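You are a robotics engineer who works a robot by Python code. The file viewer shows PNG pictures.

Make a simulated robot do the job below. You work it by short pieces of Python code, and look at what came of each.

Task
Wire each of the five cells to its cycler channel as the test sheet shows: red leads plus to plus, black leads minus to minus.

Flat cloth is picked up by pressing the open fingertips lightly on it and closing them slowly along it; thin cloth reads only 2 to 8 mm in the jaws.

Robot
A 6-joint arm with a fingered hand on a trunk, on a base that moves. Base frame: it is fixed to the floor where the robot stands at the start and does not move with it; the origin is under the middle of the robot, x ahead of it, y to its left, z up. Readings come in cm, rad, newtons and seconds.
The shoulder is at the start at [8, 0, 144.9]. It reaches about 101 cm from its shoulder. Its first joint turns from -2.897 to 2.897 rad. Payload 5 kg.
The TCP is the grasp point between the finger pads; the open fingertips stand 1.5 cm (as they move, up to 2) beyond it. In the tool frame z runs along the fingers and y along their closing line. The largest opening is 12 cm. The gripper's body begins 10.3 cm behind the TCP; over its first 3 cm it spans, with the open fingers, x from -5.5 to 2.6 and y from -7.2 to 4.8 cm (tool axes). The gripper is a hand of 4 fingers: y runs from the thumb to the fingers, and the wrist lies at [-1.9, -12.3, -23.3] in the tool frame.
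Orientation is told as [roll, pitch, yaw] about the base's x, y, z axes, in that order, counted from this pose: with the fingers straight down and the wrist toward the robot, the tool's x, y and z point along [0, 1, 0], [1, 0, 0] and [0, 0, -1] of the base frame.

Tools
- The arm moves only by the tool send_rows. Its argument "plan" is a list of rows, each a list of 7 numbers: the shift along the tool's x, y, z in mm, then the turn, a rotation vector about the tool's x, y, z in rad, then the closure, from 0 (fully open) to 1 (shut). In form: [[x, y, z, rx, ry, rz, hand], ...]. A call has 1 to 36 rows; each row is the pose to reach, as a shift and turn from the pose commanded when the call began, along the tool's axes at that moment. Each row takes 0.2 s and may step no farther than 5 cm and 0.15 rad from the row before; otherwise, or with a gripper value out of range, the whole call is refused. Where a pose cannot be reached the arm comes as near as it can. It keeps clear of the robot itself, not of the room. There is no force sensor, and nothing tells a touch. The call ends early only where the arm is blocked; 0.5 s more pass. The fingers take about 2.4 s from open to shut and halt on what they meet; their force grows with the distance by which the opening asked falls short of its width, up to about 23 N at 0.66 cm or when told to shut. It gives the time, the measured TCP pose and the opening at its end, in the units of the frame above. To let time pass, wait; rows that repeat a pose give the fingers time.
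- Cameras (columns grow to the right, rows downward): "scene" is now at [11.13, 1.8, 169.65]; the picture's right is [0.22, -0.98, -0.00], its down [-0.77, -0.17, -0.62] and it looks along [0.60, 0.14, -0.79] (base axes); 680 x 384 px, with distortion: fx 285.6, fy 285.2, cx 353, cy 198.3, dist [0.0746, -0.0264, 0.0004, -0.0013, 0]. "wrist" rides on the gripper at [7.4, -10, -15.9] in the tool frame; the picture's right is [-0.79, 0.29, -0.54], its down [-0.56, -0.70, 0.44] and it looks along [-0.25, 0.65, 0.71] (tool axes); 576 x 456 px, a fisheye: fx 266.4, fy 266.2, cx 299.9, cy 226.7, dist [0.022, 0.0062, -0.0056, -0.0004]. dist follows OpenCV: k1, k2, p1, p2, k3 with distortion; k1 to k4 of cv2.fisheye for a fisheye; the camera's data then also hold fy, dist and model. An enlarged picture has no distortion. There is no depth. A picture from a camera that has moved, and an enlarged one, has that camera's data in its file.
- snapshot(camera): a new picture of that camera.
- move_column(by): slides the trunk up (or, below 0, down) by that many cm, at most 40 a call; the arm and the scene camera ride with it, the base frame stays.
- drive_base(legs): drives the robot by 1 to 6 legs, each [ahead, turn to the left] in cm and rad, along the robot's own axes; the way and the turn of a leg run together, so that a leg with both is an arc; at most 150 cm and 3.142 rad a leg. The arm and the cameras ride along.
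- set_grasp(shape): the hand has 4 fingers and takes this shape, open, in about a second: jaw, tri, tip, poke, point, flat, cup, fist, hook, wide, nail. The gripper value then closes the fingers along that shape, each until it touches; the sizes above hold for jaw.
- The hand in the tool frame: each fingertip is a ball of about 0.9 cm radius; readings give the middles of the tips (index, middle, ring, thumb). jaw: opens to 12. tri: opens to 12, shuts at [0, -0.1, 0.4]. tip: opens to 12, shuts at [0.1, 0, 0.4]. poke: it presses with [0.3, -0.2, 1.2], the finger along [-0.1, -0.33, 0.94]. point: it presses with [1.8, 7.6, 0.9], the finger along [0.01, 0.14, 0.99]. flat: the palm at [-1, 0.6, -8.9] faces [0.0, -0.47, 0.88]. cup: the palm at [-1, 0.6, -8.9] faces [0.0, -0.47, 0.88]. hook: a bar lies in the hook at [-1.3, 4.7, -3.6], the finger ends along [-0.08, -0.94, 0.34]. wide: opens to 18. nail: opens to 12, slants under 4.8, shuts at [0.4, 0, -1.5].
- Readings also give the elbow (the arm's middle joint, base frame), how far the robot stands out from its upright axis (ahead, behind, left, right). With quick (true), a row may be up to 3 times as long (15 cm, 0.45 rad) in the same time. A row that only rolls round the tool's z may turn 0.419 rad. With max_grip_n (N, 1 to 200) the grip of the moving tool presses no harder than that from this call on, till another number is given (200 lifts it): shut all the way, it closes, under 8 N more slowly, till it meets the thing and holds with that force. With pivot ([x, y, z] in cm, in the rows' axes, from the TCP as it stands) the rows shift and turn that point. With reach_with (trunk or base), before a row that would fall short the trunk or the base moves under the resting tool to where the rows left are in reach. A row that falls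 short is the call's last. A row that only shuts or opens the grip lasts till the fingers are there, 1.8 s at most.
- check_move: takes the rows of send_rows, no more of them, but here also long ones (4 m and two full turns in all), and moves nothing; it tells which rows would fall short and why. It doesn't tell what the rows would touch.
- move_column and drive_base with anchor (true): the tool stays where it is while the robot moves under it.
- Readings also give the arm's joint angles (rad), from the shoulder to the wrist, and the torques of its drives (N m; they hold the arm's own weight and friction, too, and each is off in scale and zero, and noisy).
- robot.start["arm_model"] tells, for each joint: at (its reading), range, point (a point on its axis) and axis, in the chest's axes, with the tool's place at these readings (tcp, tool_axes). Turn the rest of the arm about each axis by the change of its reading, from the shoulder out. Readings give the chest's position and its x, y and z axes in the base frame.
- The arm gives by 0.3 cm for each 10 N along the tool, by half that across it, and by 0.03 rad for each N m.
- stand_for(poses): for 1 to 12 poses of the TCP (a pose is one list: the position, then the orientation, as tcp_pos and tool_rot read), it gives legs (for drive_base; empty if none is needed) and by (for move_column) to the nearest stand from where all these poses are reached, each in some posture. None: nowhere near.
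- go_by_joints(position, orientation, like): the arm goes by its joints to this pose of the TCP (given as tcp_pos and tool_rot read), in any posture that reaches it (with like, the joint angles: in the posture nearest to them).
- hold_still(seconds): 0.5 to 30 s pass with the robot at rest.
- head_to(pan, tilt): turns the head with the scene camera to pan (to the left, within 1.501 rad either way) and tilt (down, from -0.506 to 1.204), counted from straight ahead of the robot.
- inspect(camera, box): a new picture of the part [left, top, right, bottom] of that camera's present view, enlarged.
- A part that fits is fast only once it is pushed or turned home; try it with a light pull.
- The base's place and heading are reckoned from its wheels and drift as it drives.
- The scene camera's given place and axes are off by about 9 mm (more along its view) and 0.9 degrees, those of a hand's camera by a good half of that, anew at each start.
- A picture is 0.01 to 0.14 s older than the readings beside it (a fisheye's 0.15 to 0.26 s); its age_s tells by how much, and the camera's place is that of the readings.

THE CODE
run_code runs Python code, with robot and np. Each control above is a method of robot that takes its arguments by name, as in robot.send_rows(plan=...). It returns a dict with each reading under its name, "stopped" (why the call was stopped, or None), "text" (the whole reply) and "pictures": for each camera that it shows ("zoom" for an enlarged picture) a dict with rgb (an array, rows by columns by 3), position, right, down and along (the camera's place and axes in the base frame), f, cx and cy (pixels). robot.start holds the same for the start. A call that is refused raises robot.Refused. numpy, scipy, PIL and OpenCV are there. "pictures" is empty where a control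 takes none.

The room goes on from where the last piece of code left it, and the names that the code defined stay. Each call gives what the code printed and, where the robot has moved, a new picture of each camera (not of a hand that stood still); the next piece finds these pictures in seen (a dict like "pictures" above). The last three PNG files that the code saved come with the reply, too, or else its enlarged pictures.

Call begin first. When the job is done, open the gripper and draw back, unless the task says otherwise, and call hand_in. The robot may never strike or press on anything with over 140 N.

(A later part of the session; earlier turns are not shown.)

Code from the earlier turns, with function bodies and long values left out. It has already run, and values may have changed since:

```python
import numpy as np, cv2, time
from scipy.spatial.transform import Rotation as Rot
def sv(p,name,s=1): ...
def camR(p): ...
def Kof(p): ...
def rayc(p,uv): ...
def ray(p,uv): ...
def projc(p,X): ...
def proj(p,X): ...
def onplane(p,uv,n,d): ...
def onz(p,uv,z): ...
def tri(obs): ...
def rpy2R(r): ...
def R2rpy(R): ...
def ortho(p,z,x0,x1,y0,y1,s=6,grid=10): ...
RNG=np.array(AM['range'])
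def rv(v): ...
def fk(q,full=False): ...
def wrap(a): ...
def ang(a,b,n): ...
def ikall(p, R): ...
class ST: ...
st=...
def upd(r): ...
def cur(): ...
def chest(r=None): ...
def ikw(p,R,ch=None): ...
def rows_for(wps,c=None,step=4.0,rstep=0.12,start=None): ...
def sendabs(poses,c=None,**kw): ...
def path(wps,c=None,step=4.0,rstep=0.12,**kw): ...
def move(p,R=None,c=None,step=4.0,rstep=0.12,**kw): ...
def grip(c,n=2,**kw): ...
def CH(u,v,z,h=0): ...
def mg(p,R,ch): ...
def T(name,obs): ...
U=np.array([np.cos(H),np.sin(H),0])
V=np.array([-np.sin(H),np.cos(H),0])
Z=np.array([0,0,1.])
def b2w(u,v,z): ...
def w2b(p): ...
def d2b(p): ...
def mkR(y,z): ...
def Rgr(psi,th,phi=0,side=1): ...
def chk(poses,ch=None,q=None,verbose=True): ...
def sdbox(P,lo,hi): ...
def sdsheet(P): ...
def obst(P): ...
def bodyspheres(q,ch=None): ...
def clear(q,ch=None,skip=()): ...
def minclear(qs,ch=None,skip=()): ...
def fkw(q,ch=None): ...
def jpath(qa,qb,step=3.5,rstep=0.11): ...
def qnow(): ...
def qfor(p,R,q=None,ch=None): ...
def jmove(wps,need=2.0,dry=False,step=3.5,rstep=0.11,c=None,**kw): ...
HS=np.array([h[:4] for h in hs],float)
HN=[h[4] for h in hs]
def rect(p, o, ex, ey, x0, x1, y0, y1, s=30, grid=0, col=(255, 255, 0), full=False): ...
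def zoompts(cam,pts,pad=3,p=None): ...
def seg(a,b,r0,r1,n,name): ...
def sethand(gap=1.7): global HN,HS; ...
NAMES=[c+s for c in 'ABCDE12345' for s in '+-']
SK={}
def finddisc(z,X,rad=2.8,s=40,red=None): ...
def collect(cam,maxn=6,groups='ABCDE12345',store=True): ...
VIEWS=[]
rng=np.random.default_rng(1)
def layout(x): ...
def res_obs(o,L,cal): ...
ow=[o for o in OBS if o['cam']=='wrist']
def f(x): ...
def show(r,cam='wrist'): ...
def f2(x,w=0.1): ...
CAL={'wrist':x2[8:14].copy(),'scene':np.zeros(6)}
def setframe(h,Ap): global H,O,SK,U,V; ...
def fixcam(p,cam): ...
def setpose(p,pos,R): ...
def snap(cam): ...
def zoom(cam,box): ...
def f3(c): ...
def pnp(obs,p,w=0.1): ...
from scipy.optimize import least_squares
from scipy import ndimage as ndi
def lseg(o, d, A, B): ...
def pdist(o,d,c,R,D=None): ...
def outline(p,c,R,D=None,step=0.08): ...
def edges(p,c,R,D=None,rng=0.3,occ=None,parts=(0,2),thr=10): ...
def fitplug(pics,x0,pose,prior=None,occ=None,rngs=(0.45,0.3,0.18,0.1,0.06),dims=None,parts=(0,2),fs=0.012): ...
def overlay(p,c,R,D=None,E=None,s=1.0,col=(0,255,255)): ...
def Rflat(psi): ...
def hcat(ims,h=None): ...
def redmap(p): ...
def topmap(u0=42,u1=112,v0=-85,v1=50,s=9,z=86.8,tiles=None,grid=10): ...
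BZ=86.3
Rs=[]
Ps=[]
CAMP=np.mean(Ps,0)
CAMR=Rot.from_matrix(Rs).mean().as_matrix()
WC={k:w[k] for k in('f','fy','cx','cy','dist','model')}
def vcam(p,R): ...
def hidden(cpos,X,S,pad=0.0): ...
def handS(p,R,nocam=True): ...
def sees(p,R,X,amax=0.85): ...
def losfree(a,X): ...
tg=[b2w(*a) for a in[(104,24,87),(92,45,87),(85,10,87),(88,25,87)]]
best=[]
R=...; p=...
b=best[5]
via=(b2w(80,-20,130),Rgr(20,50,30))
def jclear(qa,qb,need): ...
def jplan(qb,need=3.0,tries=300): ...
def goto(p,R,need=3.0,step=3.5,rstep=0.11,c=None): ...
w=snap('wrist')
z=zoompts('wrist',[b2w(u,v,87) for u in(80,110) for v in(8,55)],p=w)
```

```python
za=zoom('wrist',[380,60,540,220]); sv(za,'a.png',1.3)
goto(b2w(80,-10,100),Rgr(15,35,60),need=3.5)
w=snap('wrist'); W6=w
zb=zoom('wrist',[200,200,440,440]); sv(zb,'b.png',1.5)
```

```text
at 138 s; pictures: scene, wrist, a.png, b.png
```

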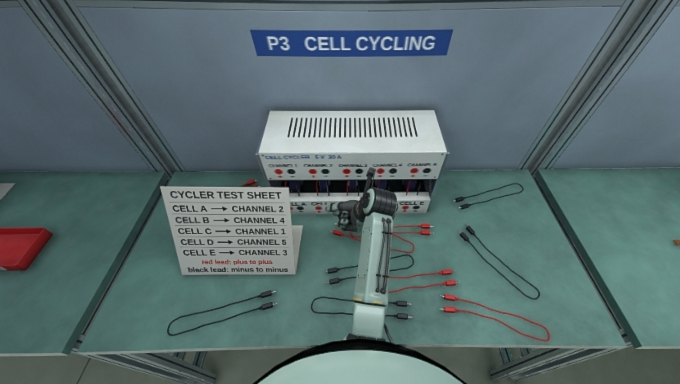

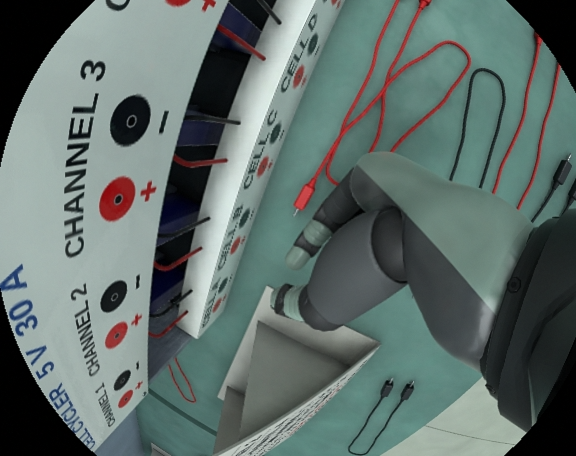

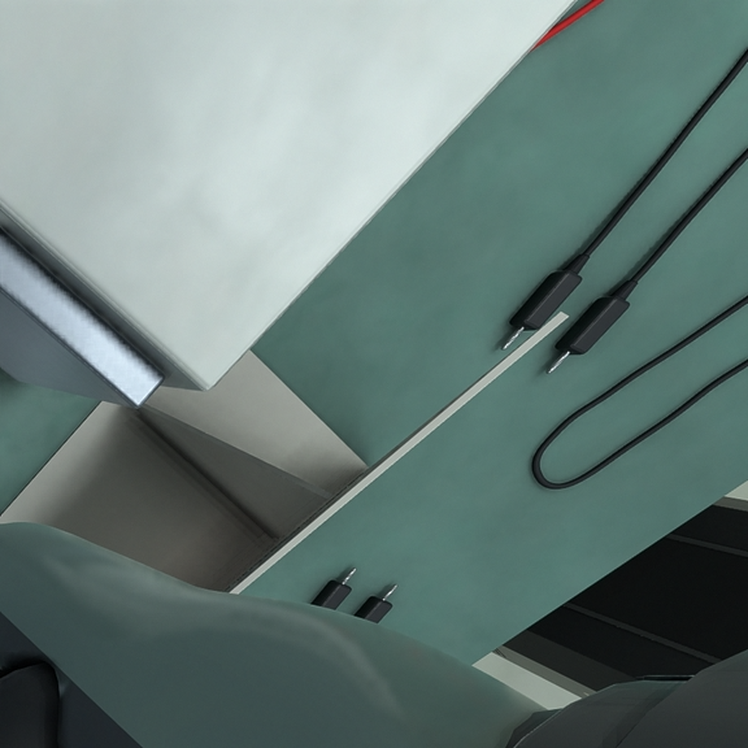

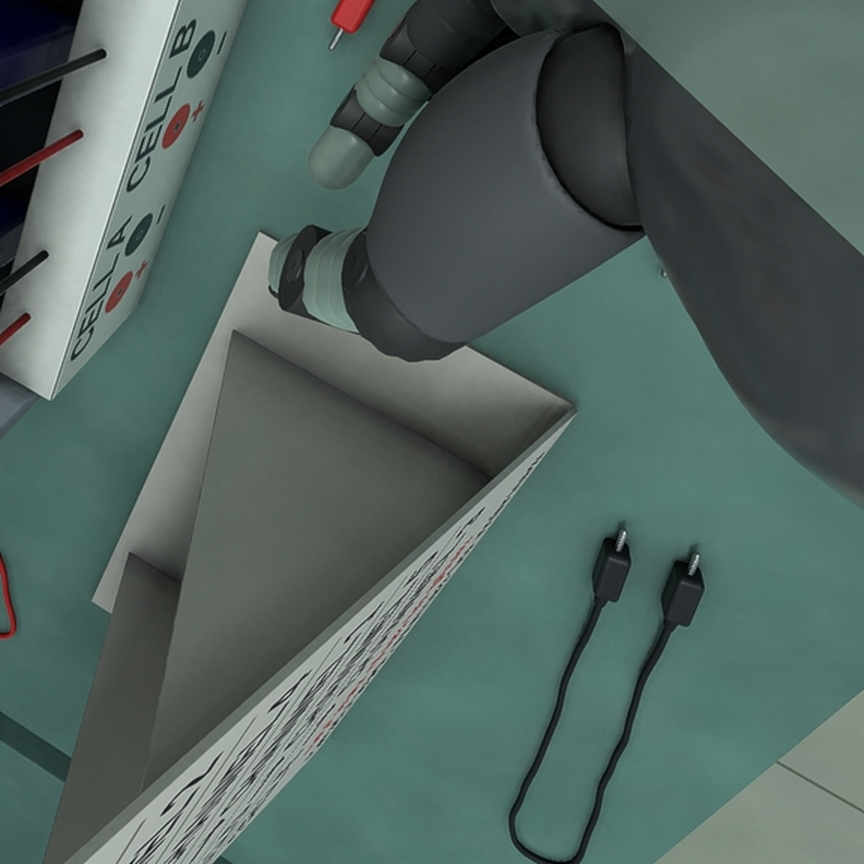

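```python
for nm,uv in [('base BR',(260,232)),('gusset foot',(233,331)),('gusset front',(497,478)),('front R',(578,408)),('gus2',(130,553)),('base BL',(92,601))]:
    print(nm,w2b(onz(zb,np.array(uv)/1.5,86.6)))
S5=snap('scene')
zz=zoom('scene',[270,175,320,205]); z3=zoom('scene',[150,175,200,205]); sv(hcat([zz,z3]),'a.png')
print('gusset top',w2b(onplane(zb,np.array((143,790))/1.5,V,V@b2w(0,9.8,0))))
```

```text
base BR [83.808  1.822 86.602]
gusset foot [83.005  8.769 86.602]
gusset front [66.163  8.901 86.602]
front R [64.821  2.289 86.602]
gus2 [83.46  30.263 86.602]
base BL [84.651 36.985 86.602]
gusset top [ 77.281   9.8   105.314]
at 138 s; pictures: a.png
```

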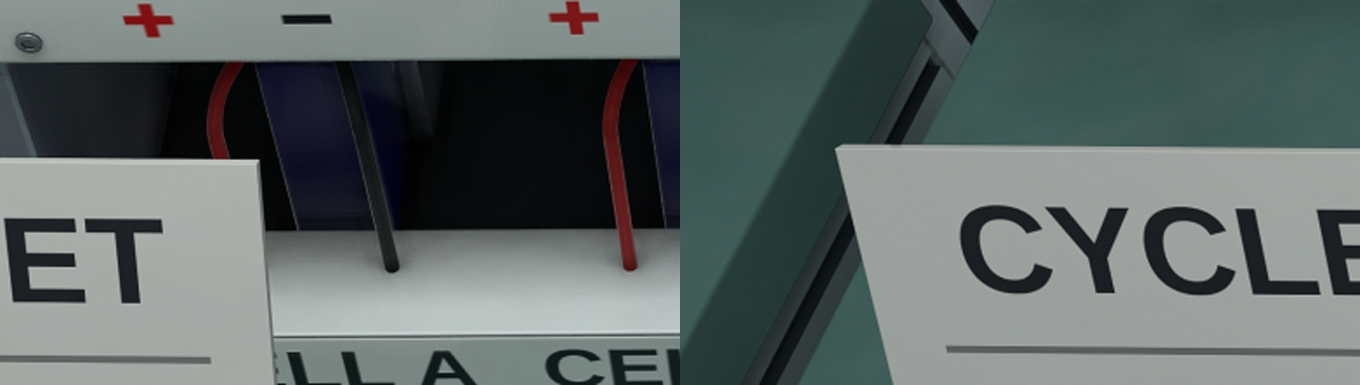

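```python
TRf,e=tri([(zz,(259,163)),(za,np.array((568,318))/1.3)]); print('TR front',w2b(TRf),e)
TRb,e=tri([(zz,(258,160)),(za,np.array((561,313))/1.3)]); print('TR back',w2b(TRb),e)
print('TL',w2b(onz(z3,(155,149),TRf[2])))
tr=w2b(TRf)
SH=dict(u0=64.8,z0=86.5,u1=tr[0],z1=tr[2],v0=1.8,v1=38.0)
def sdgus(P):
    a=np.array([83.2,86.5]);b=np.array([77.0,107.0]);e=(b-a)/np.linalg.norm(b-a);n=np.array([e[1],-e[0]])
    d1=(P[:,[0,2]]-a)@n; a2=np.array([SH['u0'],SH['z0']]);b2=np.array([SH['u1'],SH['z1']]);e2=(b2-a2)/np.linalg.norm(b2-a2); d2=-(P[:,[0,2]]-a2)@np.array([e2[1],-e2[0]])
    d=np.c_[np.maximum(d1,d2),np.maximum(8.7-P[:,1],P[:,1]-31),P[:,2]-107]
    return np.linalg.norm(np.maximum(d,0),axis=1)+np.minimum(d.max(1),0)
def obst(P):
    return {'bench':np.minimum(sdbox(P,[43,-300,BZ-4],[130,300,BZ]),sdbox(P,[64.5,1.8,85],[84.4,37.5,86.65])),'cycler':np.minimum(sdbox(P,[89,-44.5,80],[111,11.3,118.2]),sdbox(P,[90.2,-46.3,80],[111,12.8,117.5])),'wall':111.5-P[:,0],'sheet':sdsheet(P),'strut':sdgus(P)}
sethand(1.4)
def tcp_for(n,th,phi,stand=0,g=0.0,yaw=0):
    R=Rgr(yaw,th,phi); a=Rflat(yaw)[:,0]; c=SK[n]-a*(1.6+stand+g); return c-R[:,2]*0.38+rv(a*np.radians(phi))@Z*0.22,R
for n in('A+','A-','1+','1-'):
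    print(n)
    for th in (10,15,20,25,30,35):
        s=''
        for phi in (0,20,35,50,60,70,80):
            best=(99,)
            for stand in (0,2.0):
                p,R=tcp_for(n,th,phi,stand); q,m=qfor(p,R)
                if m<0.03: best=(-9,'ik',''); break
                for k,v in clear(q,skip=('tips',)).items():
                    if v[0]<best[0]: best=(v[0],k[:3],v[1][:4])
            s+='%5.1f %-3s %-4s|'%best
        print(' ',th,s)
```

```text
TR front [ 79.627   2.038 112.709] [0.08214062725483101, 0.08214062725483753]
TR back [ 79.858   2.068 112.58 ] [0.13301864990515452, 0.13301864990514586]
TL [ 80.222  38.133 112.709]
A+
  10  -9.0 ik      | -4.0 cyc cam | -5.2 cyc cam | -5.2 cyc cam | -5.2 cyc cam | -5.2 cyc cam | -5.2 cyc cam |
  15  -9.0 ik      | -3.8 she flan| -3.8 she flan| -3.6 cyc cam | -3.6 cyc cam | -3.6 cyc cam | -3.6 cyc cam |
  20  -9.0 ik      | -4.4 she flan| -4.4 she flan| -2.6 she wris| -1.9 cyc cam | -1.9 cyc cam | -1.9 cyc cam |
  25  -9.0 ik      | -4.1 she flan| -4.1 she flan| -2.4 she flan| -0.3 cyc cam | -0.3 cyc cam | -0.9 ben ring|
  30  -4.5 str flan| -4.0 str flan| -3.3 she flan| -3.1 she flan| -0.6 she flan| -0.3 ben ring| -0.9 ben ring|
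  35  -5.3 str palm| -4.4 str flan| -4.0 she flan| -3.5 she flan| -1.4 she flan| -0.5 ben ring| -1.0 ben ring|
A-
  10  -9.0 ik      | -5.2 cyc cam | -5.2 cyc cam | -5.2 cyc cam | -5.2 cyc cam | -5.2 cyc cam | -5.2 cyc cam |
  15  -9.0 ik      | -3.8 she flan| -3.6 cyc cam | -3.6 cyc cam | -3.6 cyc cam | -3.6 cyc cam | -3.6 cyc cam |
  20  -4.7 she wris| -4.4 she flan| -2.7 she flan| -1.9 cyc cam | -1.9 cyc cam | -1.9 cyc cam | -1.9 cyc cam |
  25  -4.8 str flan| -4.1 she flan| -2.9 she flan| -0.3 cyc cam | -0.3 cyc cam | -0.3 cyc cam | -0.5 ben ring|
  30  -4.5 str flan| -3.4 she flan| -2.9 she flan|  0.6 she wris|  0.7 ben ring|  0.0 ben ring| -0.6 ben ring|
  35  -5.3 str flan| -3.9 she flan| -3.7 she flan|  0.2 she flan|  0.4 ben ring| -0.2 ben ring| -0.7 ben ring|
1+
  10  -9.0 ik      | -9.0 ik      | -0.2 she ring| -0.2 she ring| -0.3 she ring| -0.0 she ring|  0.5 she ring|
  15   0.1 she ring| -0.6 she ring| -0.5 she ring| -0.4 she ring| -0.7 she ring| -0.6 she ring| -0.1 she ring|
  20  -0.5 she ring| -0.9 she ring| -0.8 she ring| -0.8 she ring| -0.9 she ring| -1.1 she ring| -0.7 she ring|
  25  -1.0 she ring| -1.2 she ring| -0.9 she ring| -1.1 she ring| -1.1 she ring| -0.8 she ring| -1.2 she ring|
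  30  -1.2 she ring| -1.2 she ring| -0.9 she ring| -1.0 she ring| -1.2 she ring| -1.0 she ring| -0.9 she ring|
  35  -1.2 she ring| -1.2 she ring| -1.0 she ring| -1.0 she ring| -1.2 she ring| -1.1 she ring| -0.9 she ring|
1-
  10  -9.0 ik      | -9.0 ik      | -9.0 ik      |  0.7 cyc inde|  0.7 cyc inde|  0.7 cyc inde|  0.7 cyc inde|
  15   0.1 she ring| -9.0 ik      |  0.4 she ring|  0.9 cyc inde|  0.9 cyc inde|  0.9 cyc inde|  0.9 cyc inde|
  20  -0.4 she ring| -0.6 she ring|  0.0 she ring|  0.7 she ring|  1.1 cyc inde|  1.1 cyc inde|  1.1 cyc inde|
  25  -0.9 she ring| -0.9 she ring| -0.2 she ring|  0.4 she ring|  0.7 she ring|  0.9 she ring|  1.1 she ring|
  30  -1.2 she ring| -1.0 she ring| -0.5 she ring| -0.0 she ring|  0.3 she ring|  0.5 she ring|  0.6 she ring|
  35  -1.1 she ring| -1.0 she ring| -0.7 she ring| -0.3 she ring| -0.1 she ring|  0.1 she ring|  0.2 she ring|
at 138 s; pictures: none, as the robot has not moved
```

```python
src='''
def sethand(gap=1.7):
    global HS,HN
    g=(gap-1.6)/2
    hs=seg((0,1.75+g,0.4),(0.3,2.85+g*0.9,-1.3),0.92,1.0,3,'tips')+seg((0.3,2.85+g*.9,-1.3),(0.6,3.9+g*.6,-4.3),1,1.05,4,'index')[1:]+seg((0.6,3.9+g*.6,-4.3),(1,3.9,-10),1.05,1.1,5,'index')[1:]
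    hs+=seg((0,-1.75-g,0.35),(0,-3.2-g*.9,-2.2),0.92,1.1,4,'tips')+seg((0,-3.2-g*.9,-2.2),(0.3,-4.4-g*.5,-6.3),1.1,1.3,4,'thumb')[1:]+seg((0.3,-4.2-g*.4,-7.5),(0.9,-3.6,-11),1.6,2,3,'thumb')
    for x,zz,nm in((-1.3,-3.8,'middle'),(-3.65,-4.4,'ring')):
        hs+=seg((x,3.8,zz),(x,0.4,zz),1.1,1.1,4,nm)+seg((x,0.4,zz),(x,-0.7,zz-2.3),1,0.9,3,nm)[1:]+seg((x,3.8,zz),(x,3.8,-10),1.1,1.1,5,nm)[1:]
    for x in(-3.5,-1.5,0.3): hs+=seg((x,2.3,-10.2),(x,-5,-14),1.9,2.6,4,'palm')
    hs+=seg((-1.9,-6.8,-16),(-1.9,-10.2,-20.5),3.4,3.5,4,'flange')+[(7.1,-11.0,-17.0,1.7,'cam'),(7.4,-11.8,-17.9,1.6,'cam')]+seg((1.5,-8.5,-17),(6.0,-10.8,-17.5),1.1,1.1,4,'cam')
    HS=np.array([h[:4] for h in hs],float); HN=[h[4] for h in hs]
def bodyspheres(q,ch=None):
    c,C=ch or chest(); p,R,pts,axs=fk(q,True)
    S=[];nm=[]
    for t in np.linspace(0.4,1,5): S.append(list(pts[1]+(pts[2]-pts[1])*t)+[7]);nm.append('upper')
    for t in np.linspace(0,1,11): S.append(list(pts[3]+(pts[4]-pts[3])*t)+[5-t]);nm.append('fore')
    for t in (-2.2,2.2): S.append(list(pts[4]+axs[4]*t)+[4.4]);nm.append('wrist')
    S=np.array(S); hs=np.c_[HS[:,:3]@R.T+p,HS[:,3]]; S=np.vstack([S,hs]); nm+=HN
    S[:,:3]=S[:,:3]@C.T+c
    return S,nm
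PZ=BZ+0.70
def plugpts(c,R,m=0.7): return [c+R@np.array([x,y,z]) for x in(-2.6-m,3.0+m) for y in(-0.7-m,0.7+m) for z in(-0.7,0.7)]
def darkmask(p,red):
    im=np.asarray(p['rgb']).astype(float)
    if red: return ((im[...,0]-im[...,1])/(im[...,0]+im[...,1]+10)>0.2)
    return (im[...,1]<0.55*np.median(im[...,1]))&(im[...,0]<im[...,1]+15)
def coarse(p,u,v,psi,red,rng=1.5,dpsi=16):
    m=darkmask(p,red).astype(np.float32); best=(-9,)
    for ps in np.arange(psi-dpsi,psi+dpsi+1,4):
        c=b2w(u,v,PZ); R=Rflat(ps); ol,pc=outline(p,c,R,step=0.2); pt=np.vstack([o[1] for o in ol if o[0]!=1]); n=np.vstack([o[2] for o in ol if o[0]!=1]); c0=proj(p,c)
        g=np.arange(-rng,rng+.01,0.15); du,dv=[a.ravel() for a in np.meshgrid(g,g)]; sh=proj(p,c+du[:,None]*U+dv[:,None]*V)-c0
        sc=0
        for sg,k in((1,-0.15),(1,-0.35),(-1,0.2),(-1,0.4)):
            Q=(pt+n*k*pc)[None]+sh[:,None]; sc=sc+sg*ndi.map_coordinates(m,[Q[...,1],Q[...,0]],order=1,mode='nearest').mean(1)/2
        i=sc.argmax()
        if sc[i]>best[0]: best=(sc[i],u+du[i],v+dv[i],ps)
    return best
def locate(u,v,psi,red,cam='scene',rng=1.5,dpsi=16,z=None,freez=False):
    z=z or zoompts(cam,plugpts(b2w(u,v,PZ),Rflat(psi),rng+0.3),pad=1)
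    if red: redmap(z)
    sc=1
    if rng>0.35: sc,u,v,psi=coarse(z,u,v,psi,red,rng,dpsi)
    pose=lambda x:(b2w(x[0],x[1],PZ+x[3]),Rflat(x[2]*50)); p,R=cur()
    x,inf=fitplug([z],[u,v,psi/50,0],pose,prior=lambda x:x[3:]*(0.15 if freez else 5),occ=handS(p,R),rngs=(0.3,0.18,0.1,0.06))
    c,Rp=pose(x); return dict(u=x[0],v=x[1],psi=x[2]*50,dz=x[3],c=c,R=Rp,z=z,sc=sc,n=inf['n'],inl=inf['inl'],im=overlay(z,c,Rp),red=red)
def pr(L): print('plug u %.2f v %.2f psi %.1f dz %.2f'%(L['u'],L['v'],L['psi'],L['dz']),'sc %.2f'%L['sc'],L['n'],'inl %.2f'%L['inl'])
def gpose(L,th,g=0.0,off=0.0,h=0.0,side=1):
    # TCP pose for pinching plug L: g toward the rear, off along tool y, h above touching the bench
    R=Rgr(L['psi'],th,0,side); c=b2w(L['u'],L['v'],BZ+0.93+h)-L['R'][:,0]*g+R[:,1]*off
    return c-R@np.array([0.05,0,0.42]),R
'''
open('lib5.py','w').write(src); exec(src); sethand(1.4)
def table(n,ths,phis,stands=(0,1.7),ch=None,g=0):
    print(n,phis)
    for th in ths:
        s=''
        for phi in phis:
            best=(99,)
            for stand in stands:
                p,R=tcp_for(n,th,phi,stand,g); q,m=qfor(p,R,ch=ch)
                if m<0.03: best=(-9,'ik',''); break
                for k,v in clear(q,ch,skip=('tips',)).items():
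                    if v[0]<best[0]: best=(v[0],k[:3],v[1][:4])
            s+='%5.1f %-3s %-4s|'%best
        print(' ',th,s)
table('A+',(22,25,28,31),(50,55,60,65,70)); table('1+',(5,10,15,20),(40,60,80,95,110))
goto(b2w(74,-40,104),Rgr(40,35,10),need=3)
L=locate(80.3,-10.7,68,True); pr(L); L2=locate(84,-12.5,83,True); pr(L2); sv(hcat([L['im'],L2['im']]),'a.png')
```

```text
A+ (50, 55, 60, 65, 70)
  22  -1.4 she flan| -0.2 cyc cam | -0.2 cyc cam | -0.2 cyc cam | -0.2 cyc cam |
  25  -1.8 she flan| -0.4 she flan|  0.7 ben ring|  0.3 ben ring| -0.0 ben ring|
  28  -2.2 she flan| -1.0 she flan|  0.2 she flan|  0.2 ben ring| -0.1 ben ring|
  31  -2.7 she flan| -1.5 she flan| -0.4 she flan|  0.1 ben ring| -0.2 ben ring|
1+ (40, 60, 80, 95, 110)
  5   0.3 cyc palm| -0.2 cyc thum| -0.3 cyc thum| -1.2 cyc cam | -5.7 cyc cam |
  10   0.1 she ring|  0.1 she ring|  0.7 cyc inde| -0.9 cyc cam | -4.1 cyc cam |
  15  -0.2 she ring| -0.4 she ring|  0.1 she ring| -0.9 cyc cam | -2.5 cyc cam |
  20  -0.4 she ring| -0.6 she ring| -0.5 she ring| -0.5 cyc cam | -0.8 cyc cam |
plug u 80.15 v -10.82 psi 70.5 dz -0.00 sc 1.00 [116] inl 0.97
plug u 83.72 v -12.48 psi 84.1 dz -0.00 sc 1.00 [119] inl 0.97
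at 141 s; pictures: scene, wrist, a.png
```

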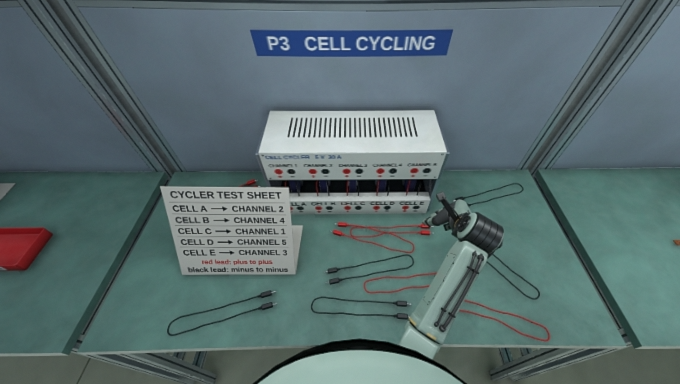

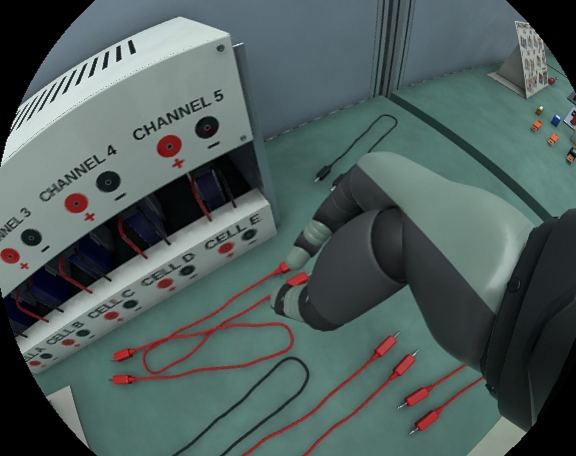

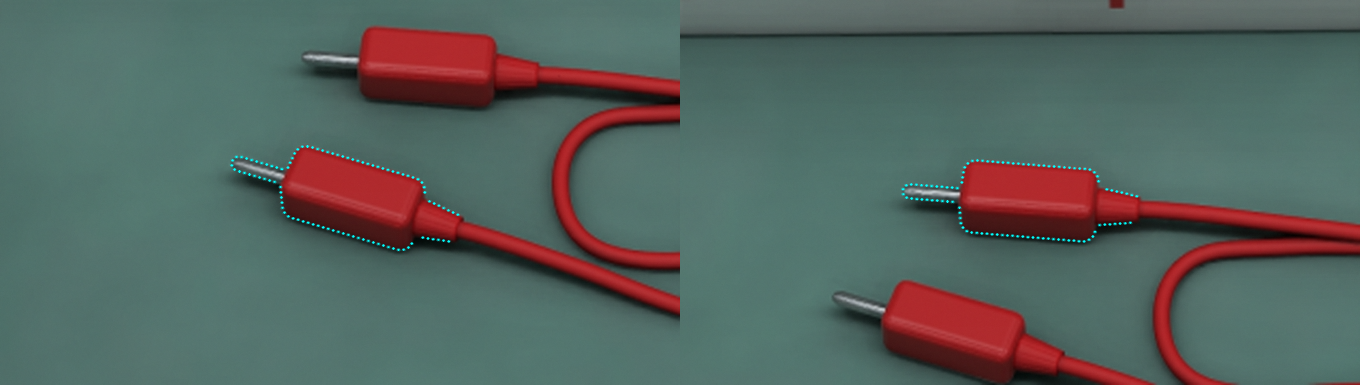

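```python
grip(0.79); sethand(2.5)
p,R=gpose(L,26,off=-0.3); q,m=qfor(p,R); print(m,clear(q,skip=('tips',)))
goto(p+Z*7,R,need=3)
move(p+Z*2.2,R,step=2)
print(st.r['fingertips'],st.r['finger_gap'],d2b(cur()[0]-p))
Lw=locate(L['u'],L['v'],L['psi'],True,cam='wrist',rng=0.8,freez=True); pr(Lw)
z=Lw['z']; im=Lw['im'].copy(); pp,RR=cur()
for t in (0,3):
    X=pp+RR@np.array(st.r['fingertips'][t]); 
    for a in np.linspace(0,6.28,40):
        d=X-z['position']; d/=np.linalg.norm(d); e1=np.cross(d,Z); e1/=np.linalg.norm(e1); e2=np.cross(d,e1)
        cv2.circle(im,tuple(np.round(proj(z,X+0.9*(e1*np.cos(a)+e2*np.sin(a)))).astype(int)),1,(255,255,0),-1)
sv(im,'a.png',1.3)
```

```text
1.0729816875499334 {'bench': (2.5, 'index'), 'cycler': (4.7, 'index'), 'wall': (27.2, 'index'), 'sheet': (9.9, 'cam'), 'strut': (16.3, 'cam')}
[[0.07, 2.13, 0.51], [-1.13, -0.37, -5.52], [-3.32, -0.77, -6.68], [0.01, -2.31, 0.31]] 2.55 [-0.095 -0.175  2.217]
plug u 80.30 v -10.62 psi 70.5 dz -0.14 sc 0.57 [63] inl 0.98
at 145 s; pictures: scene, wrist, a.png
```

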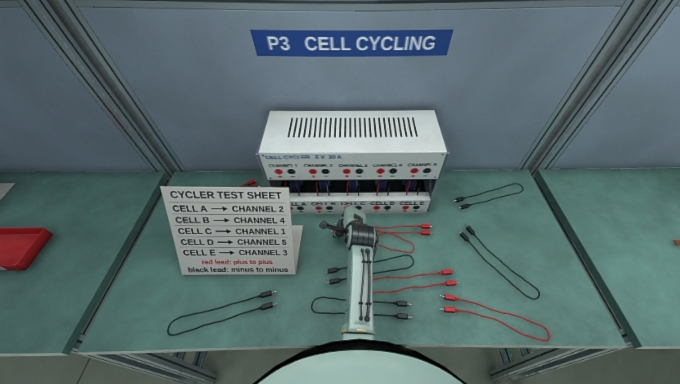

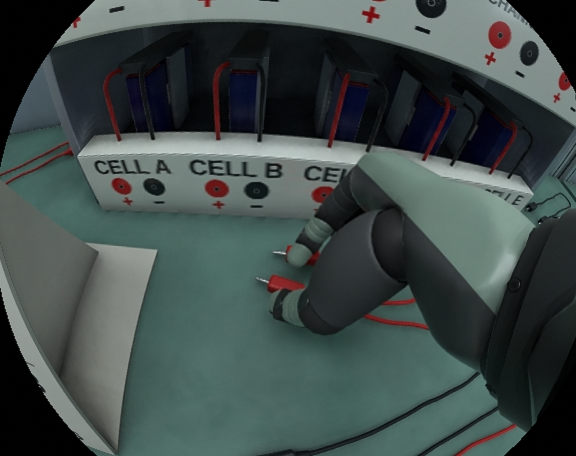

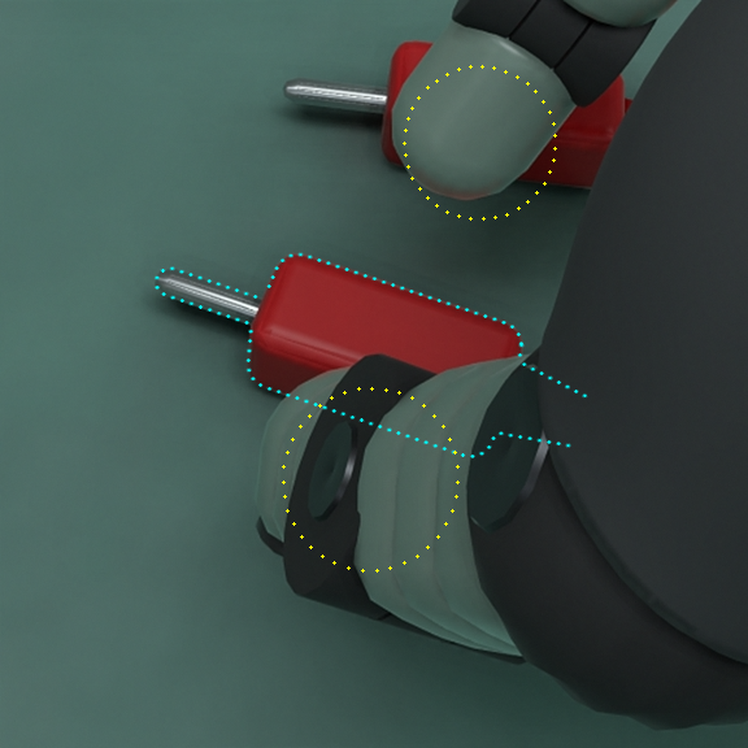

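```python
src='''
def upd(r):
    st.r=r; st.pose=(np.array(r['tcp_pos'],float),rpy2R(r['tool_rot'])); st.fused=False; st.spose=None
    if r.get('stopped'): print('STOPPED:',r['stopped'])
    return r
def cur(): return st.pose[0].copy(),st.pose[1].copy()
def fixcam(p,cam):
    p['pos0']=np.array(p['position'],float); p['R0']=camR(p); c=CAL[cam]; pos=p['pos0']+p['R0']@c[:3]; R=p['R0']@rv(c[3:]); p['cam']=cam
    if cam=='wrist':
        if not st.fused:
            Rt=R@CAMR.T; pt=pos-Rt@CAMP; st.pose=((pt+st.pose[0])/2,Rot.from_matrix([Rt,st.pose[1]]).mean().as_matrix()); st.fused=True
        pt,Rt=st.pose; pos,R=pt+Rt@CAMP,Rt@CAMR; p['tool']=(pt.copy(),Rt.copy())
    elif st.spose is not None: pos,R=st.spose
    return setpose(p,pos,R)
def vis(cam,p,n):
    X=SK[n]; ring=np.array([X+1.3*(V*np.cos(a)+Z*np.sin(a)) for a in np.linspace(0,6.28,8)]); uv=proj(p,ring); xc=(ring-p['position'])@camR(p)
    W,Hh=(680,384) if cam=='scene' else (576,456)
    if (np.arccos(xc[:,2]/np.linalg.norm(xc,axis=1))>1.02).any() or uv.min()<4 or uv[:,0].max()>W-4 or uv[:,1].max()>Hh-4: return False
    d=p['position']-X
    if -(d@U)/np.linalg.norm(d)<0.13: return False
    S=handS(*cur()) if cam=='wrist' else bodyspheres(qnow())[0]
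    if hidden(p['position'],ring,S,0.1).any(): return False
    return sdsheet(w2b(np.linspace(X,p['position'],200))).min()>0.8
def sockfix(cam='wrist',near=None,maxz=3,w=0.04,extra=(),rad=2.2,skip=()):
    # fixes the camera pose (and for the wrist the tool pose) from the socket discs
    p=snap(cam); obs=[]; near=cur()[0] if near is None else near
    ns=[n for n in NAMES if n not in FULL and n not in skip and vis(cam,p,n)]; ns.sort(key=lambda n:np.linalg.norm(SK[n]-near))
    gs=list(dict.fromkeys(n[0] for n in ns)); 
    lo=[g for g in gs if g in 'ABCDE']; hi=[g for g in gs if g in '12345']; order=[]
    if gs and gs[0] in hi: lo,hi=hi,lo
    while lo or hi: order+=lo[:1]+hi[:1]; lo=lo[1:]; hi=hi[1:]
    k=0
    for g in order:
        if k>=maxz: break
        gg=[n for n in ns if n[0]==g]; z=zoompts(cam,[SK[n]+V*a+Z*b for n in gg for a in(-rad,rad) for b in(-rad,rad)],pad=1,p=p); got=0
        for n in gg:
            X=finddisc(z,SK[n],rad=rad,red=n[1]=='+')
            if X is not None: obs.append(dict(n=n,d=rayc(z,proj(z,X))[0],pos=p['position'],R=camR(p))); got=1
        k+=got
    if not obs: return dict(n=[],d=None,rms=9)
    f=lambda c:np.concatenate([res_obs(o,SK,c) for o in obs]+[c*np.array([1,1,1,45,45,45])*w*(1 if cam=='wrist' else np.array([1,1,1,2,2,2]))])
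    s=least_squares(f,np.zeros(6),loss='soft_l1',f_scale=0.015); c=s.x; pos=p['position']+camR(p)@c[:3]; R=camR(p)@rv(c[3:])
    if cam=='wrist':
        Rt=R@CAMR.T; d=d2b(pos-Rt@CAMP-st.pose[0]); st.pose=(pos-Rt@CAMP,Rt)
    else: d=d2b(pos-p['position']); st.spose=(pos,R)
    return dict(n=[o['n'] for o in obs],d=d*10,rms=float(f(c)[:-6].std()*10),rot=np.degrees(c[3:]))
def drawtips(z,im,s=1):
    pp,RR=z.get('tool') or cur()
    for t in (0,3):
        X=pp+RR@np.array(st.r['fingertips'][t]); d=X-z['position']; d/=np.linalg.norm(d); e1=np.cross(d,Z); e1/=np.linalg.norm(e1); e2=np.cross(d,e1)
        for a in np.linspace(0,6.28,40): cv2.circle(im,tuple(np.round(s*proj(z,X+0.9*(e1*np.cos(a)+e2*np.sin(a)))).astype(int)),1,(255,255,0),-1)
    return im
'''
FULL=set(); open('lib6.py','w').write(src); exec(src); upd(st.r)
ims=[]
for k in range(3):
    upd(robot.hold_still(seconds=0.5)); print(sockfix(),w2b(cur()[0]),st.r['fingertips'][0],st.r['fingertips'][3])
    Lw=locate(L['u'],L['v'],L['psi'],True,cam='wrist',rng=0.8,freez=True); pr(Lw); ims.append(drawtips(Lw['z'],Lw['im']))
sv(hcat(ims),'a.png')
```

```text
{'n': ['B-', 'B+', 'A-', 'A+'], 'd': array([ 1.045, -1.728,  0.856]), 'rms': 0.018974135058370492, 'rot': array([0.07 , 0.091, 0.036])} [ 79.841 -11.221  90.038] [0.07, 2.13, 0.51] [0.01, -2.31, 0.31]
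plug u 80.26 v -10.83 psi 70.5 dz -0.18 sc 0.58 [58] inl 1.00
{'n': ['B-', 'B+', 'A-', 'A+'], 'd': array([ 1.04 , -1.663,  0.897]), 'rms': 0.026585650528656357, 'rot': array([0.071, 0.1  , 0.038])} [ 79.835 -11.224  90.042] [0.07, 2.13, 0.51] [0.01, -2.31, 0.31]
plug u 80.25 v -10.83 psi 70.5 dz -0.17 sc 0.58 [58] inl 1.00
{'n': ['B-', 'B+', 'A-', 'A+'], 'd': array([ 1.066, -1.633,  0.921]), 'rms': 0.021916231898872377, 'rot': array([0.071, 0.122, 0.042])} [ 79.838 -11.22   90.044] [0.07, 2.13, 0.51] [0.01, -2.31, 0.31]
plug u 80.25 v -10.83 psi 70.5 dz -0.17 sc 0.57 [58] inl 1.00
at 147 s; pictures: scene, wrist, a.png
```

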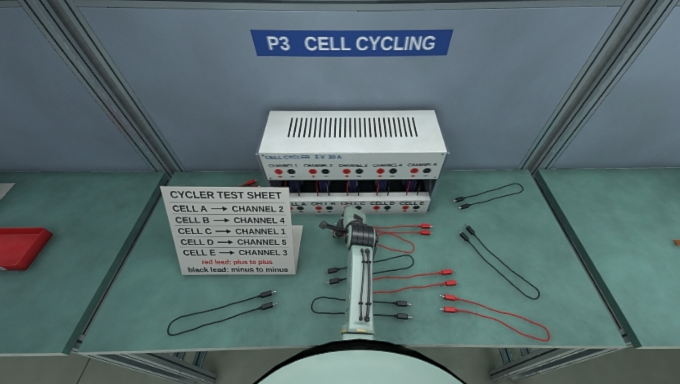

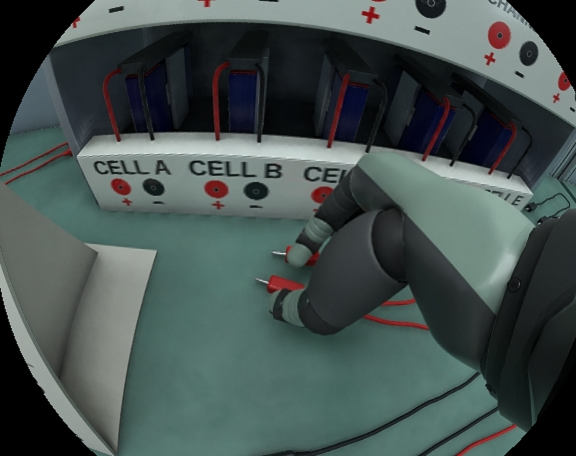

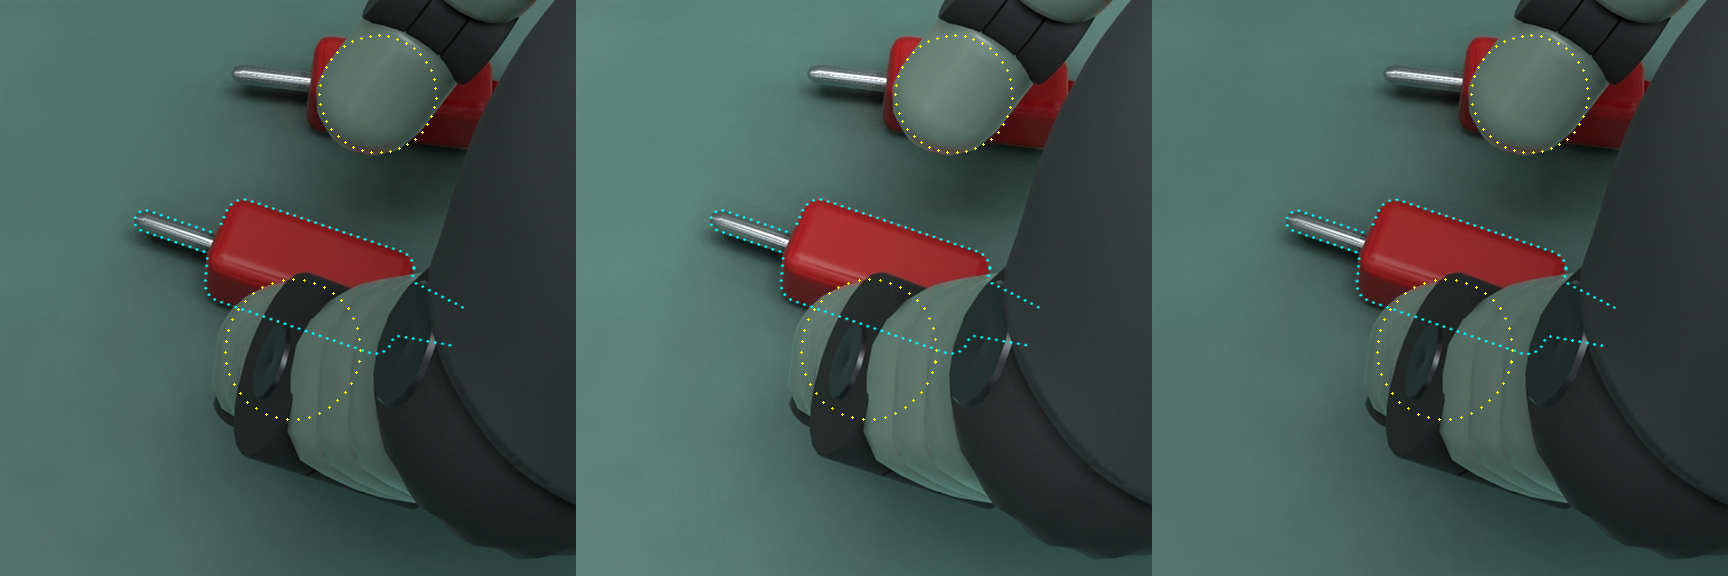

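```python
Lw=locate(L['u'],L['v'],L['psi'],True,cam='wrist',rng=0.8); pr(Lw)
for h in (0.6,0.1,-0.05,-0.2):
    p,R=gpose(Lw,26,off=-0.25,h=h); move(p,R,step=1.0); s_=sockfix(maxz=2)
    pp,RR=cur(); ft=np.array(st.r['fingertips'])
    print(h,d2b(pp-p)*10,s_['d'],ft[[0,3]].tolist(),[round(float((pp+RR@ft[i])[2]),2) for i in(0,3)],st.r['joint torques'])
Lx=locate(Lw['u'],Lw['v'],Lw['psi'],True,cam='wrist',rng=0.5); pr(Lx); sv(drawtips(Lx['z'],Lx['im']),'a.png')
```

```text
plug u 80.15 v -10.83 psi 70.3 dz -0.00 sc 0.57 [58] inl 0.97
0.6 [ 0.001 -0.315 -0.138] [ 1.497 -2.461  2.039] [[0.07, 2.13, 0.51], [0.01, -2.31, 0.31]] [87.74, 87.89] [0.85, 13.61, -4.37, 9.65, 0.3, 1.3, 0.08]
0.1 [0.796 0.187 1.018] [ 0.96  -1.451  1.173] [[0.07, 2.13, 0.51], [0.01, -2.31, 0.31]] [87.35, 87.52] [2.13, 12.38, -4.08, 10.17, 0.44, 1.08, 0.09]
-0.05 [-0.94  -0.305  2.173] [-0.498 -1.38   0.675] [[0.07, 2.13, 0.51], [0.11, -2.25, 0.32]] [87.31, 87.52] [0.7, 11.28, -4.84, 8.27, 0.16, 0.68, -0.03]
-0.2 [-0.469 -0.582  3.196] [ 0.26  -2.166  1.071] [[0.07, 2.13, 0.51], [0.09, -2.35, 0.41]] [87.29, 87.36] [1.38, 8.29, -4.38, 4.99, -0.12, 0.08, -0.04]
plug u 80.17 v -10.83 psi 70.4 dz -0.00 sc 0.83 [87] inl 0.86
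at 149 s; pictures: scene, wrist, a.png
```

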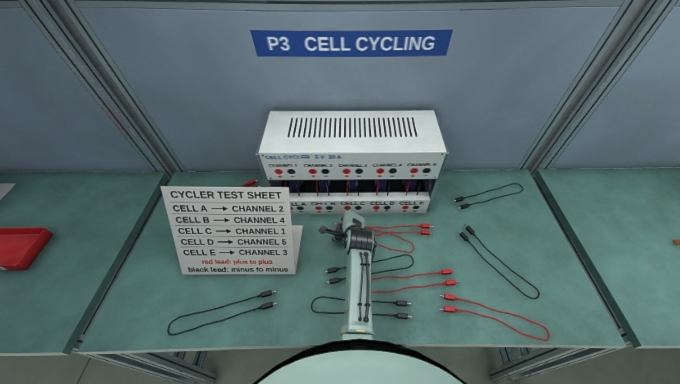

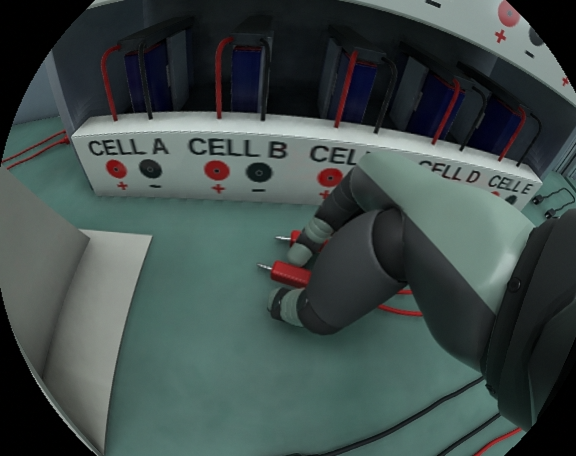

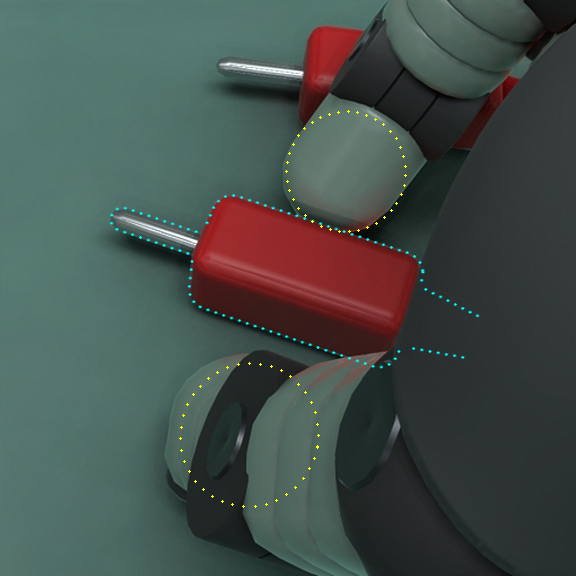

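```python
def rel(d,R=None,step=1.0,**kw):
    p,Rc=cur(); return move(p+np.array(d),Rc if R is None else R,step=step,**kw)
def gpose(L,th,g=0.0,off=0.0,h=0.0,side=1):
    R=Rgr(L['psi'],th,-2*side,side); c=b2w(L['u'],L['v'],BZ+1.05+h)-L['R'][:,0]*g+R[:,1]*off
    return c-R@np.array([0.05,0,0.42]),R
p,R=gpose(Lw,26,off=-0.25)
rel(Z*0.55,R); print(sockfix(maxz=2)['d'],d2b(cur()[0]-p),st.r['joint torques'])
r=grip(1.0,n=2,max_grip_n=20); print(r['finger_gap'],r['fingertips'],r['joint torques']); sethand(1.4)
z1=zoom('wrist',[245,225,340,320])
rel(Z*3,step=0.8); print(st.r['finger_gap'],st.r['fingertips'])
z2=zoom('wrist',[245,225,340,320]); sv(hcat([drawtips(z1,z1['rgb'].copy()),drawtips(z2,z2['rgb'].copy())]),'a.png')
```

```text
[ 1.816 -3.009  1.382] [-0.005  0.082  0.179] [1.55, 10.65, -4.5, 9.42, -0.04, 1.01, -0.07]
1.06 [[0.35, 1.34, 0.45], [-1.13, -0.41, -6.57], [-3.38, -0.67, -7.5], [0.07, -1.39, 0.41]] [1.2, 11.29, -4.05, 9.71, 0.21, 1.04, -0.07]
0.97 [[0.17, 1.35, 0.58], [-1.13, -0.27, -6.97], [-3.36, -0.42, -7.78], [0.07, -1.39, 0.41]]
at 153 s; pictures: scene, wrist, a.png
```

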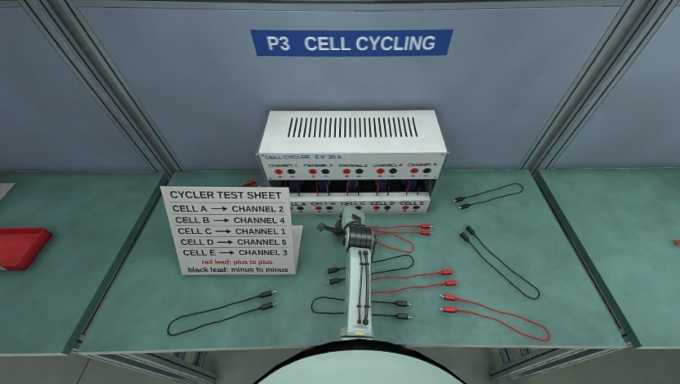

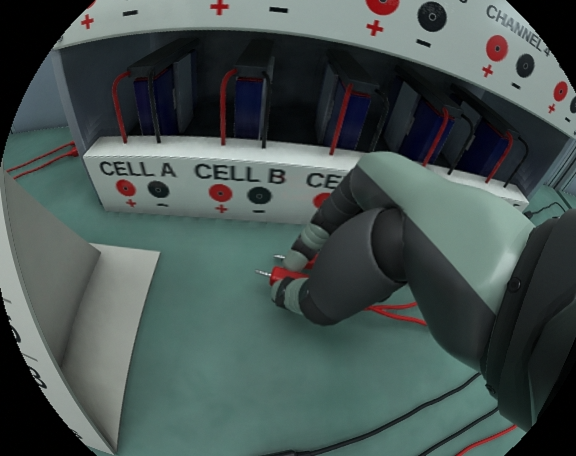

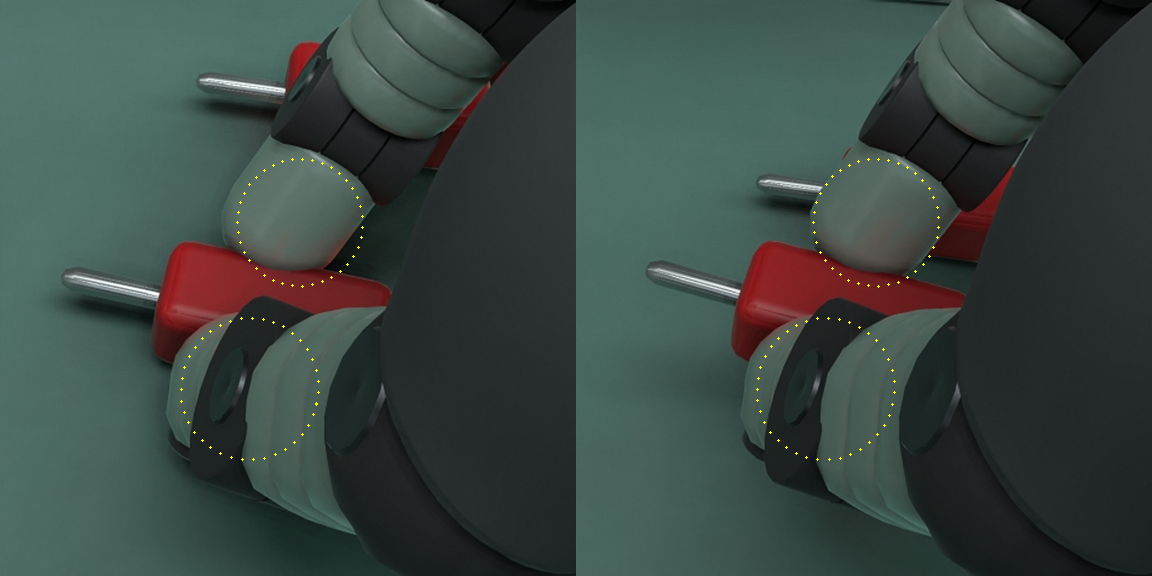

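```python
def nomplug(th,g=0.0):
    t=np.radians(th); a=np.array([np.cos(t),0,np.sin(t)]); h=np.array([np.sin(t),0,-np.cos(t)])
    return np.array([0.1,0,0.45])+a*g-h*0.33,np.c_[a,np.cross(h,a),h]
st.pl=nomplug(26)
hp=snap('scene')['position']
def showq(p,R):
    q,m=qfor(p,R)
    if m<0: return None
    c,Rp=st.pl; cw=p+R@c; Rw=R@Rp; pts=[cw+Rw@np.array([x,y,z]) for x in(0.3,1.5) for y in(-.7,.7) for z in(-.7,.7)]+[cw+Rw[:,0]*3]
    S=bodyspheres(q)[0]; S[:,3]-=0.15; v=1-hidden(hp,np.array(pts),S).mean(); tipv=not hidden(hp,np.array(pts[-1:]),S,0.3)[0]
    d1=hp-cw; d2=vcam(p,R)['position']-cw; a=Rw[:,0]
    sep=np.degrees(ang(d1,d2,a)); ns=sees(p,R,[SK[n] for n in NAMES],0.95).sum()
    return round(m,2),round(q[5],2),round(v,2),tipv,round(sep),int(ns),min(x[0] for x in clear(q).values())
for psi in (60,80,100):
    for phi in (-60,-35,-10,50,75):
        print(psi,phi,showq(b2w(76,-18,100),Rgr(psi,26,phi)))
for psi,phi in[(0,-20),(0,0),(0,60),(0,80),(0,100),(30,80),(30,-30)]: print(psi,phi,showq(b2w(80,-18,100),Rgr(psi,26,phi)))
```

```text
60 -60 (np.float64(0.04), np.float64(-0.37), np.float64(0.67), True, -58, 15, 7.8)
60 -35 (np.float64(0.68), np.float64(-0.38), np.float64(1.0), True, -33, 12, 10.6)
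60 -10 (np.float64(0.59), np.float64(-1.01), np.float64(0.56), True, -9, 14, 10.0)
60 50 (np.float64(0.1), np.float64(-1.9), np.float64(0.67), True, 51, 14, 5.2)
60 75 (np.float64(0.09), np.float64(-1.92), np.float64(0.78), True, 76, 12, -1.5)
80 -60 (np.float64(0.71), np.float64(-0.6), np.float64(0.89), True, -55, 16, 6.9)
80 -35 (np.float64(0.74), np.float64(-0.62), np.float64(1.0), True, -31, 12, 10.5)
80 -10 (np.float64(0.68), np.float64(-1.13), np.float64(0.89), True, -6, 15, 9.2)
80 50 (np.float64(0.07), np.float64(-1.93), np.float64(0.78), True, 54, 13, 2.9)
80 75 None
100 -60 (np.float64(0.93), np.float64(-1.07), np.float64(0.89), True, -56, 15, 6.6)
100 -35 (np.float64(0.92), np.float64(-1.05), np.float64(1.0), True, -31, 11, 9.3)
100 -10 (np.float64(0.65), np.float64(-1.35), np.float64(0.89), True, -6, 11, 7.7)
100 50 (np.float64(0.08), np.float64(-1.93), np.float64(0.89), True, 54, 9, 0.8)
100 75 None
0 -20 (np.float64(0.41), np.float64(-1.6), np.float64(0.0), False, -48, 14, 1.0)
0 0 (np.float64(0.38), np.float64(-1.63), np.float64(0.0), False, -28, 14, 7.9)
0 60 (np.float64(0.35), np.float64(-1.65), np.float64(0.33), False, 32, 16, 7.9)
0 80 (np.float64(0.38), np.float64(-1.62), np.float64(0.56), True, 52, 17, 7.9)
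0 100 (np.float64(0.4), np.float64(-1.61), np.float64(0.67), True, 72, 15, 7.1)
30 80 (np.float64(0.18), np.float64(-1.82), np.float64(0.78), True, 71, 17, -0.1)
30 -30 (np.float64(0.86), np.float64(-1.04), np.float64(0.0), False, -38, 14, 6.8)
at 153 s; pictures: none, as the robot has not moved
```

```python
src='''
def spath(wps,need=1.0,step=3.0,rstep=0.1,skip=(),dry=False,**kw):
    ps=rows_for(wps,None,step,rstep); k=chk(ps,verbose=False)
    if k is None or k[0]<0.02 or k[1]>0.45: raise Exception('path not reachable %s'%(None if k is None else k[:2],))
    mc=minclear(k[2],skip=skip); w=min(v[0] for v in mc.values())
    if dry: print(len(ps),k[:2],mc); return
    if w<need: raise Exception('too close %s'%mc)
    return sendabs(ps,**kw)
def plugw():
    p,R=cur(); return p+R@st.pl[0],R@st.pl[1]
def tipsS():
    p,R=cur(); ft=np.array(st.r['fingertips']); S=handS(p,R); return np.vstack([S,np.c_[(ft[[0,3]]+[0.08,0,0])@R.T+p,[0.97,1.0]]])
def inhand(red,cams=('wrist','scene'),fix=True,sig=(0.3,0.12,0.25,4,12,5),rngs=(0.45,0.3,0.2,0.12,0.08,0.06),name='a.png',parts=(0,1,2)):
    info=[]
    if fix: info.append(sockfix(maxz=3))
    if 'scene' in cams and fix: info.append(sockfix('scene',maxz=3))
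    c0,R0_=plugw(); pics=[zoompts(cm,plugpts(c0,R0_,0.5),pad=1) for cm in cams]
    for z in pics:
        if red=='map': redmap(z)
    pose=lambda x:(c0+R0_@x[:3],R0_@rv(x[3:]/3))
    sg=np.r_[sig[:3],np.radians(sig[3:])*3]
    x,inf=fitplug(pics,np.zeros(6),pose,prior=lambda x:x/sg*0.012,occ=tipsS(),rngs=rngs,parts=parts)
    c,Rp=pose(x); p,R=cur(); st.pl=(R.T@(c-p),R.T@Rp); a=st.pl[1][:,0]
    print('fix',[(len(i['n']),np.round(i['d'],1).tolist() if i['d'] is not None else None,round(i['rms'],2)) for i in info])
    print('inhand c',st.pl[0],'th %.1f yaw %.1f roll %.1f'%(np.degrees(np.arctan2(a[2],a[0])),np.degrees(np.arcsin(a[1])),np.degrees(np.arcsin(st.pl[1][1,2]))),'tip',st.pl[0]+a*2.99,inf['n'],'inl %.2f'%inf['inl'])
    ims=[]
    for z,E in zip(pics,inf['E']):
        im=overlay(z,c,Rp,s=2); uv=proj(z,np.array(plugpts(c,Rp,0.4)))*2; m=(uv.min(0)+uv.max(0))/2; hw=(uv.max(0)-uv.min(0)).max()/2
        ims.append(cv2.resize(cv2.getRectSubPix(im,(int(2*hw),int(2*hw)),tuple(m)),(560,560),interpolation=cv2.INTER_AREA))
    st.ims=ims; st.pics=pics
    if name: sv(hcat(ims),name)
'''
open('lib7.py','w').write(src); exec(src)
p,R=cur()
wps=[(b2w(79,-11,96),R),(b2w(81,-10,98),Rgr(0,26,90))]
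spath(wps,dry=True); spath(wps)
inhand(True)
```

```text
22 (np.float64(0.5271686023104938), np.float64(0.08832804915678838)) {'bench': (5.6, 'tips', 0), 'cycler': (5.4, 'index', 5), 'wall': (27.9, 'index', 5), 'sheet': (11.8, 'cam', 0), 'strut': (17.2, 'tips', 10)}
fix [(6, [-0.5, 0.6, 0.9], 0.02), (4, [1.4, 0.6, -1.2], 0.05)]
inhand c [-0.106 -0.242  0.741] th 25.3 yaw -1.6 roll 3.8 tip [ 2.597 -0.326  2.017] [84, 67] inl 0.70
at 158 s; pictures: scene, wrist, a.png
```

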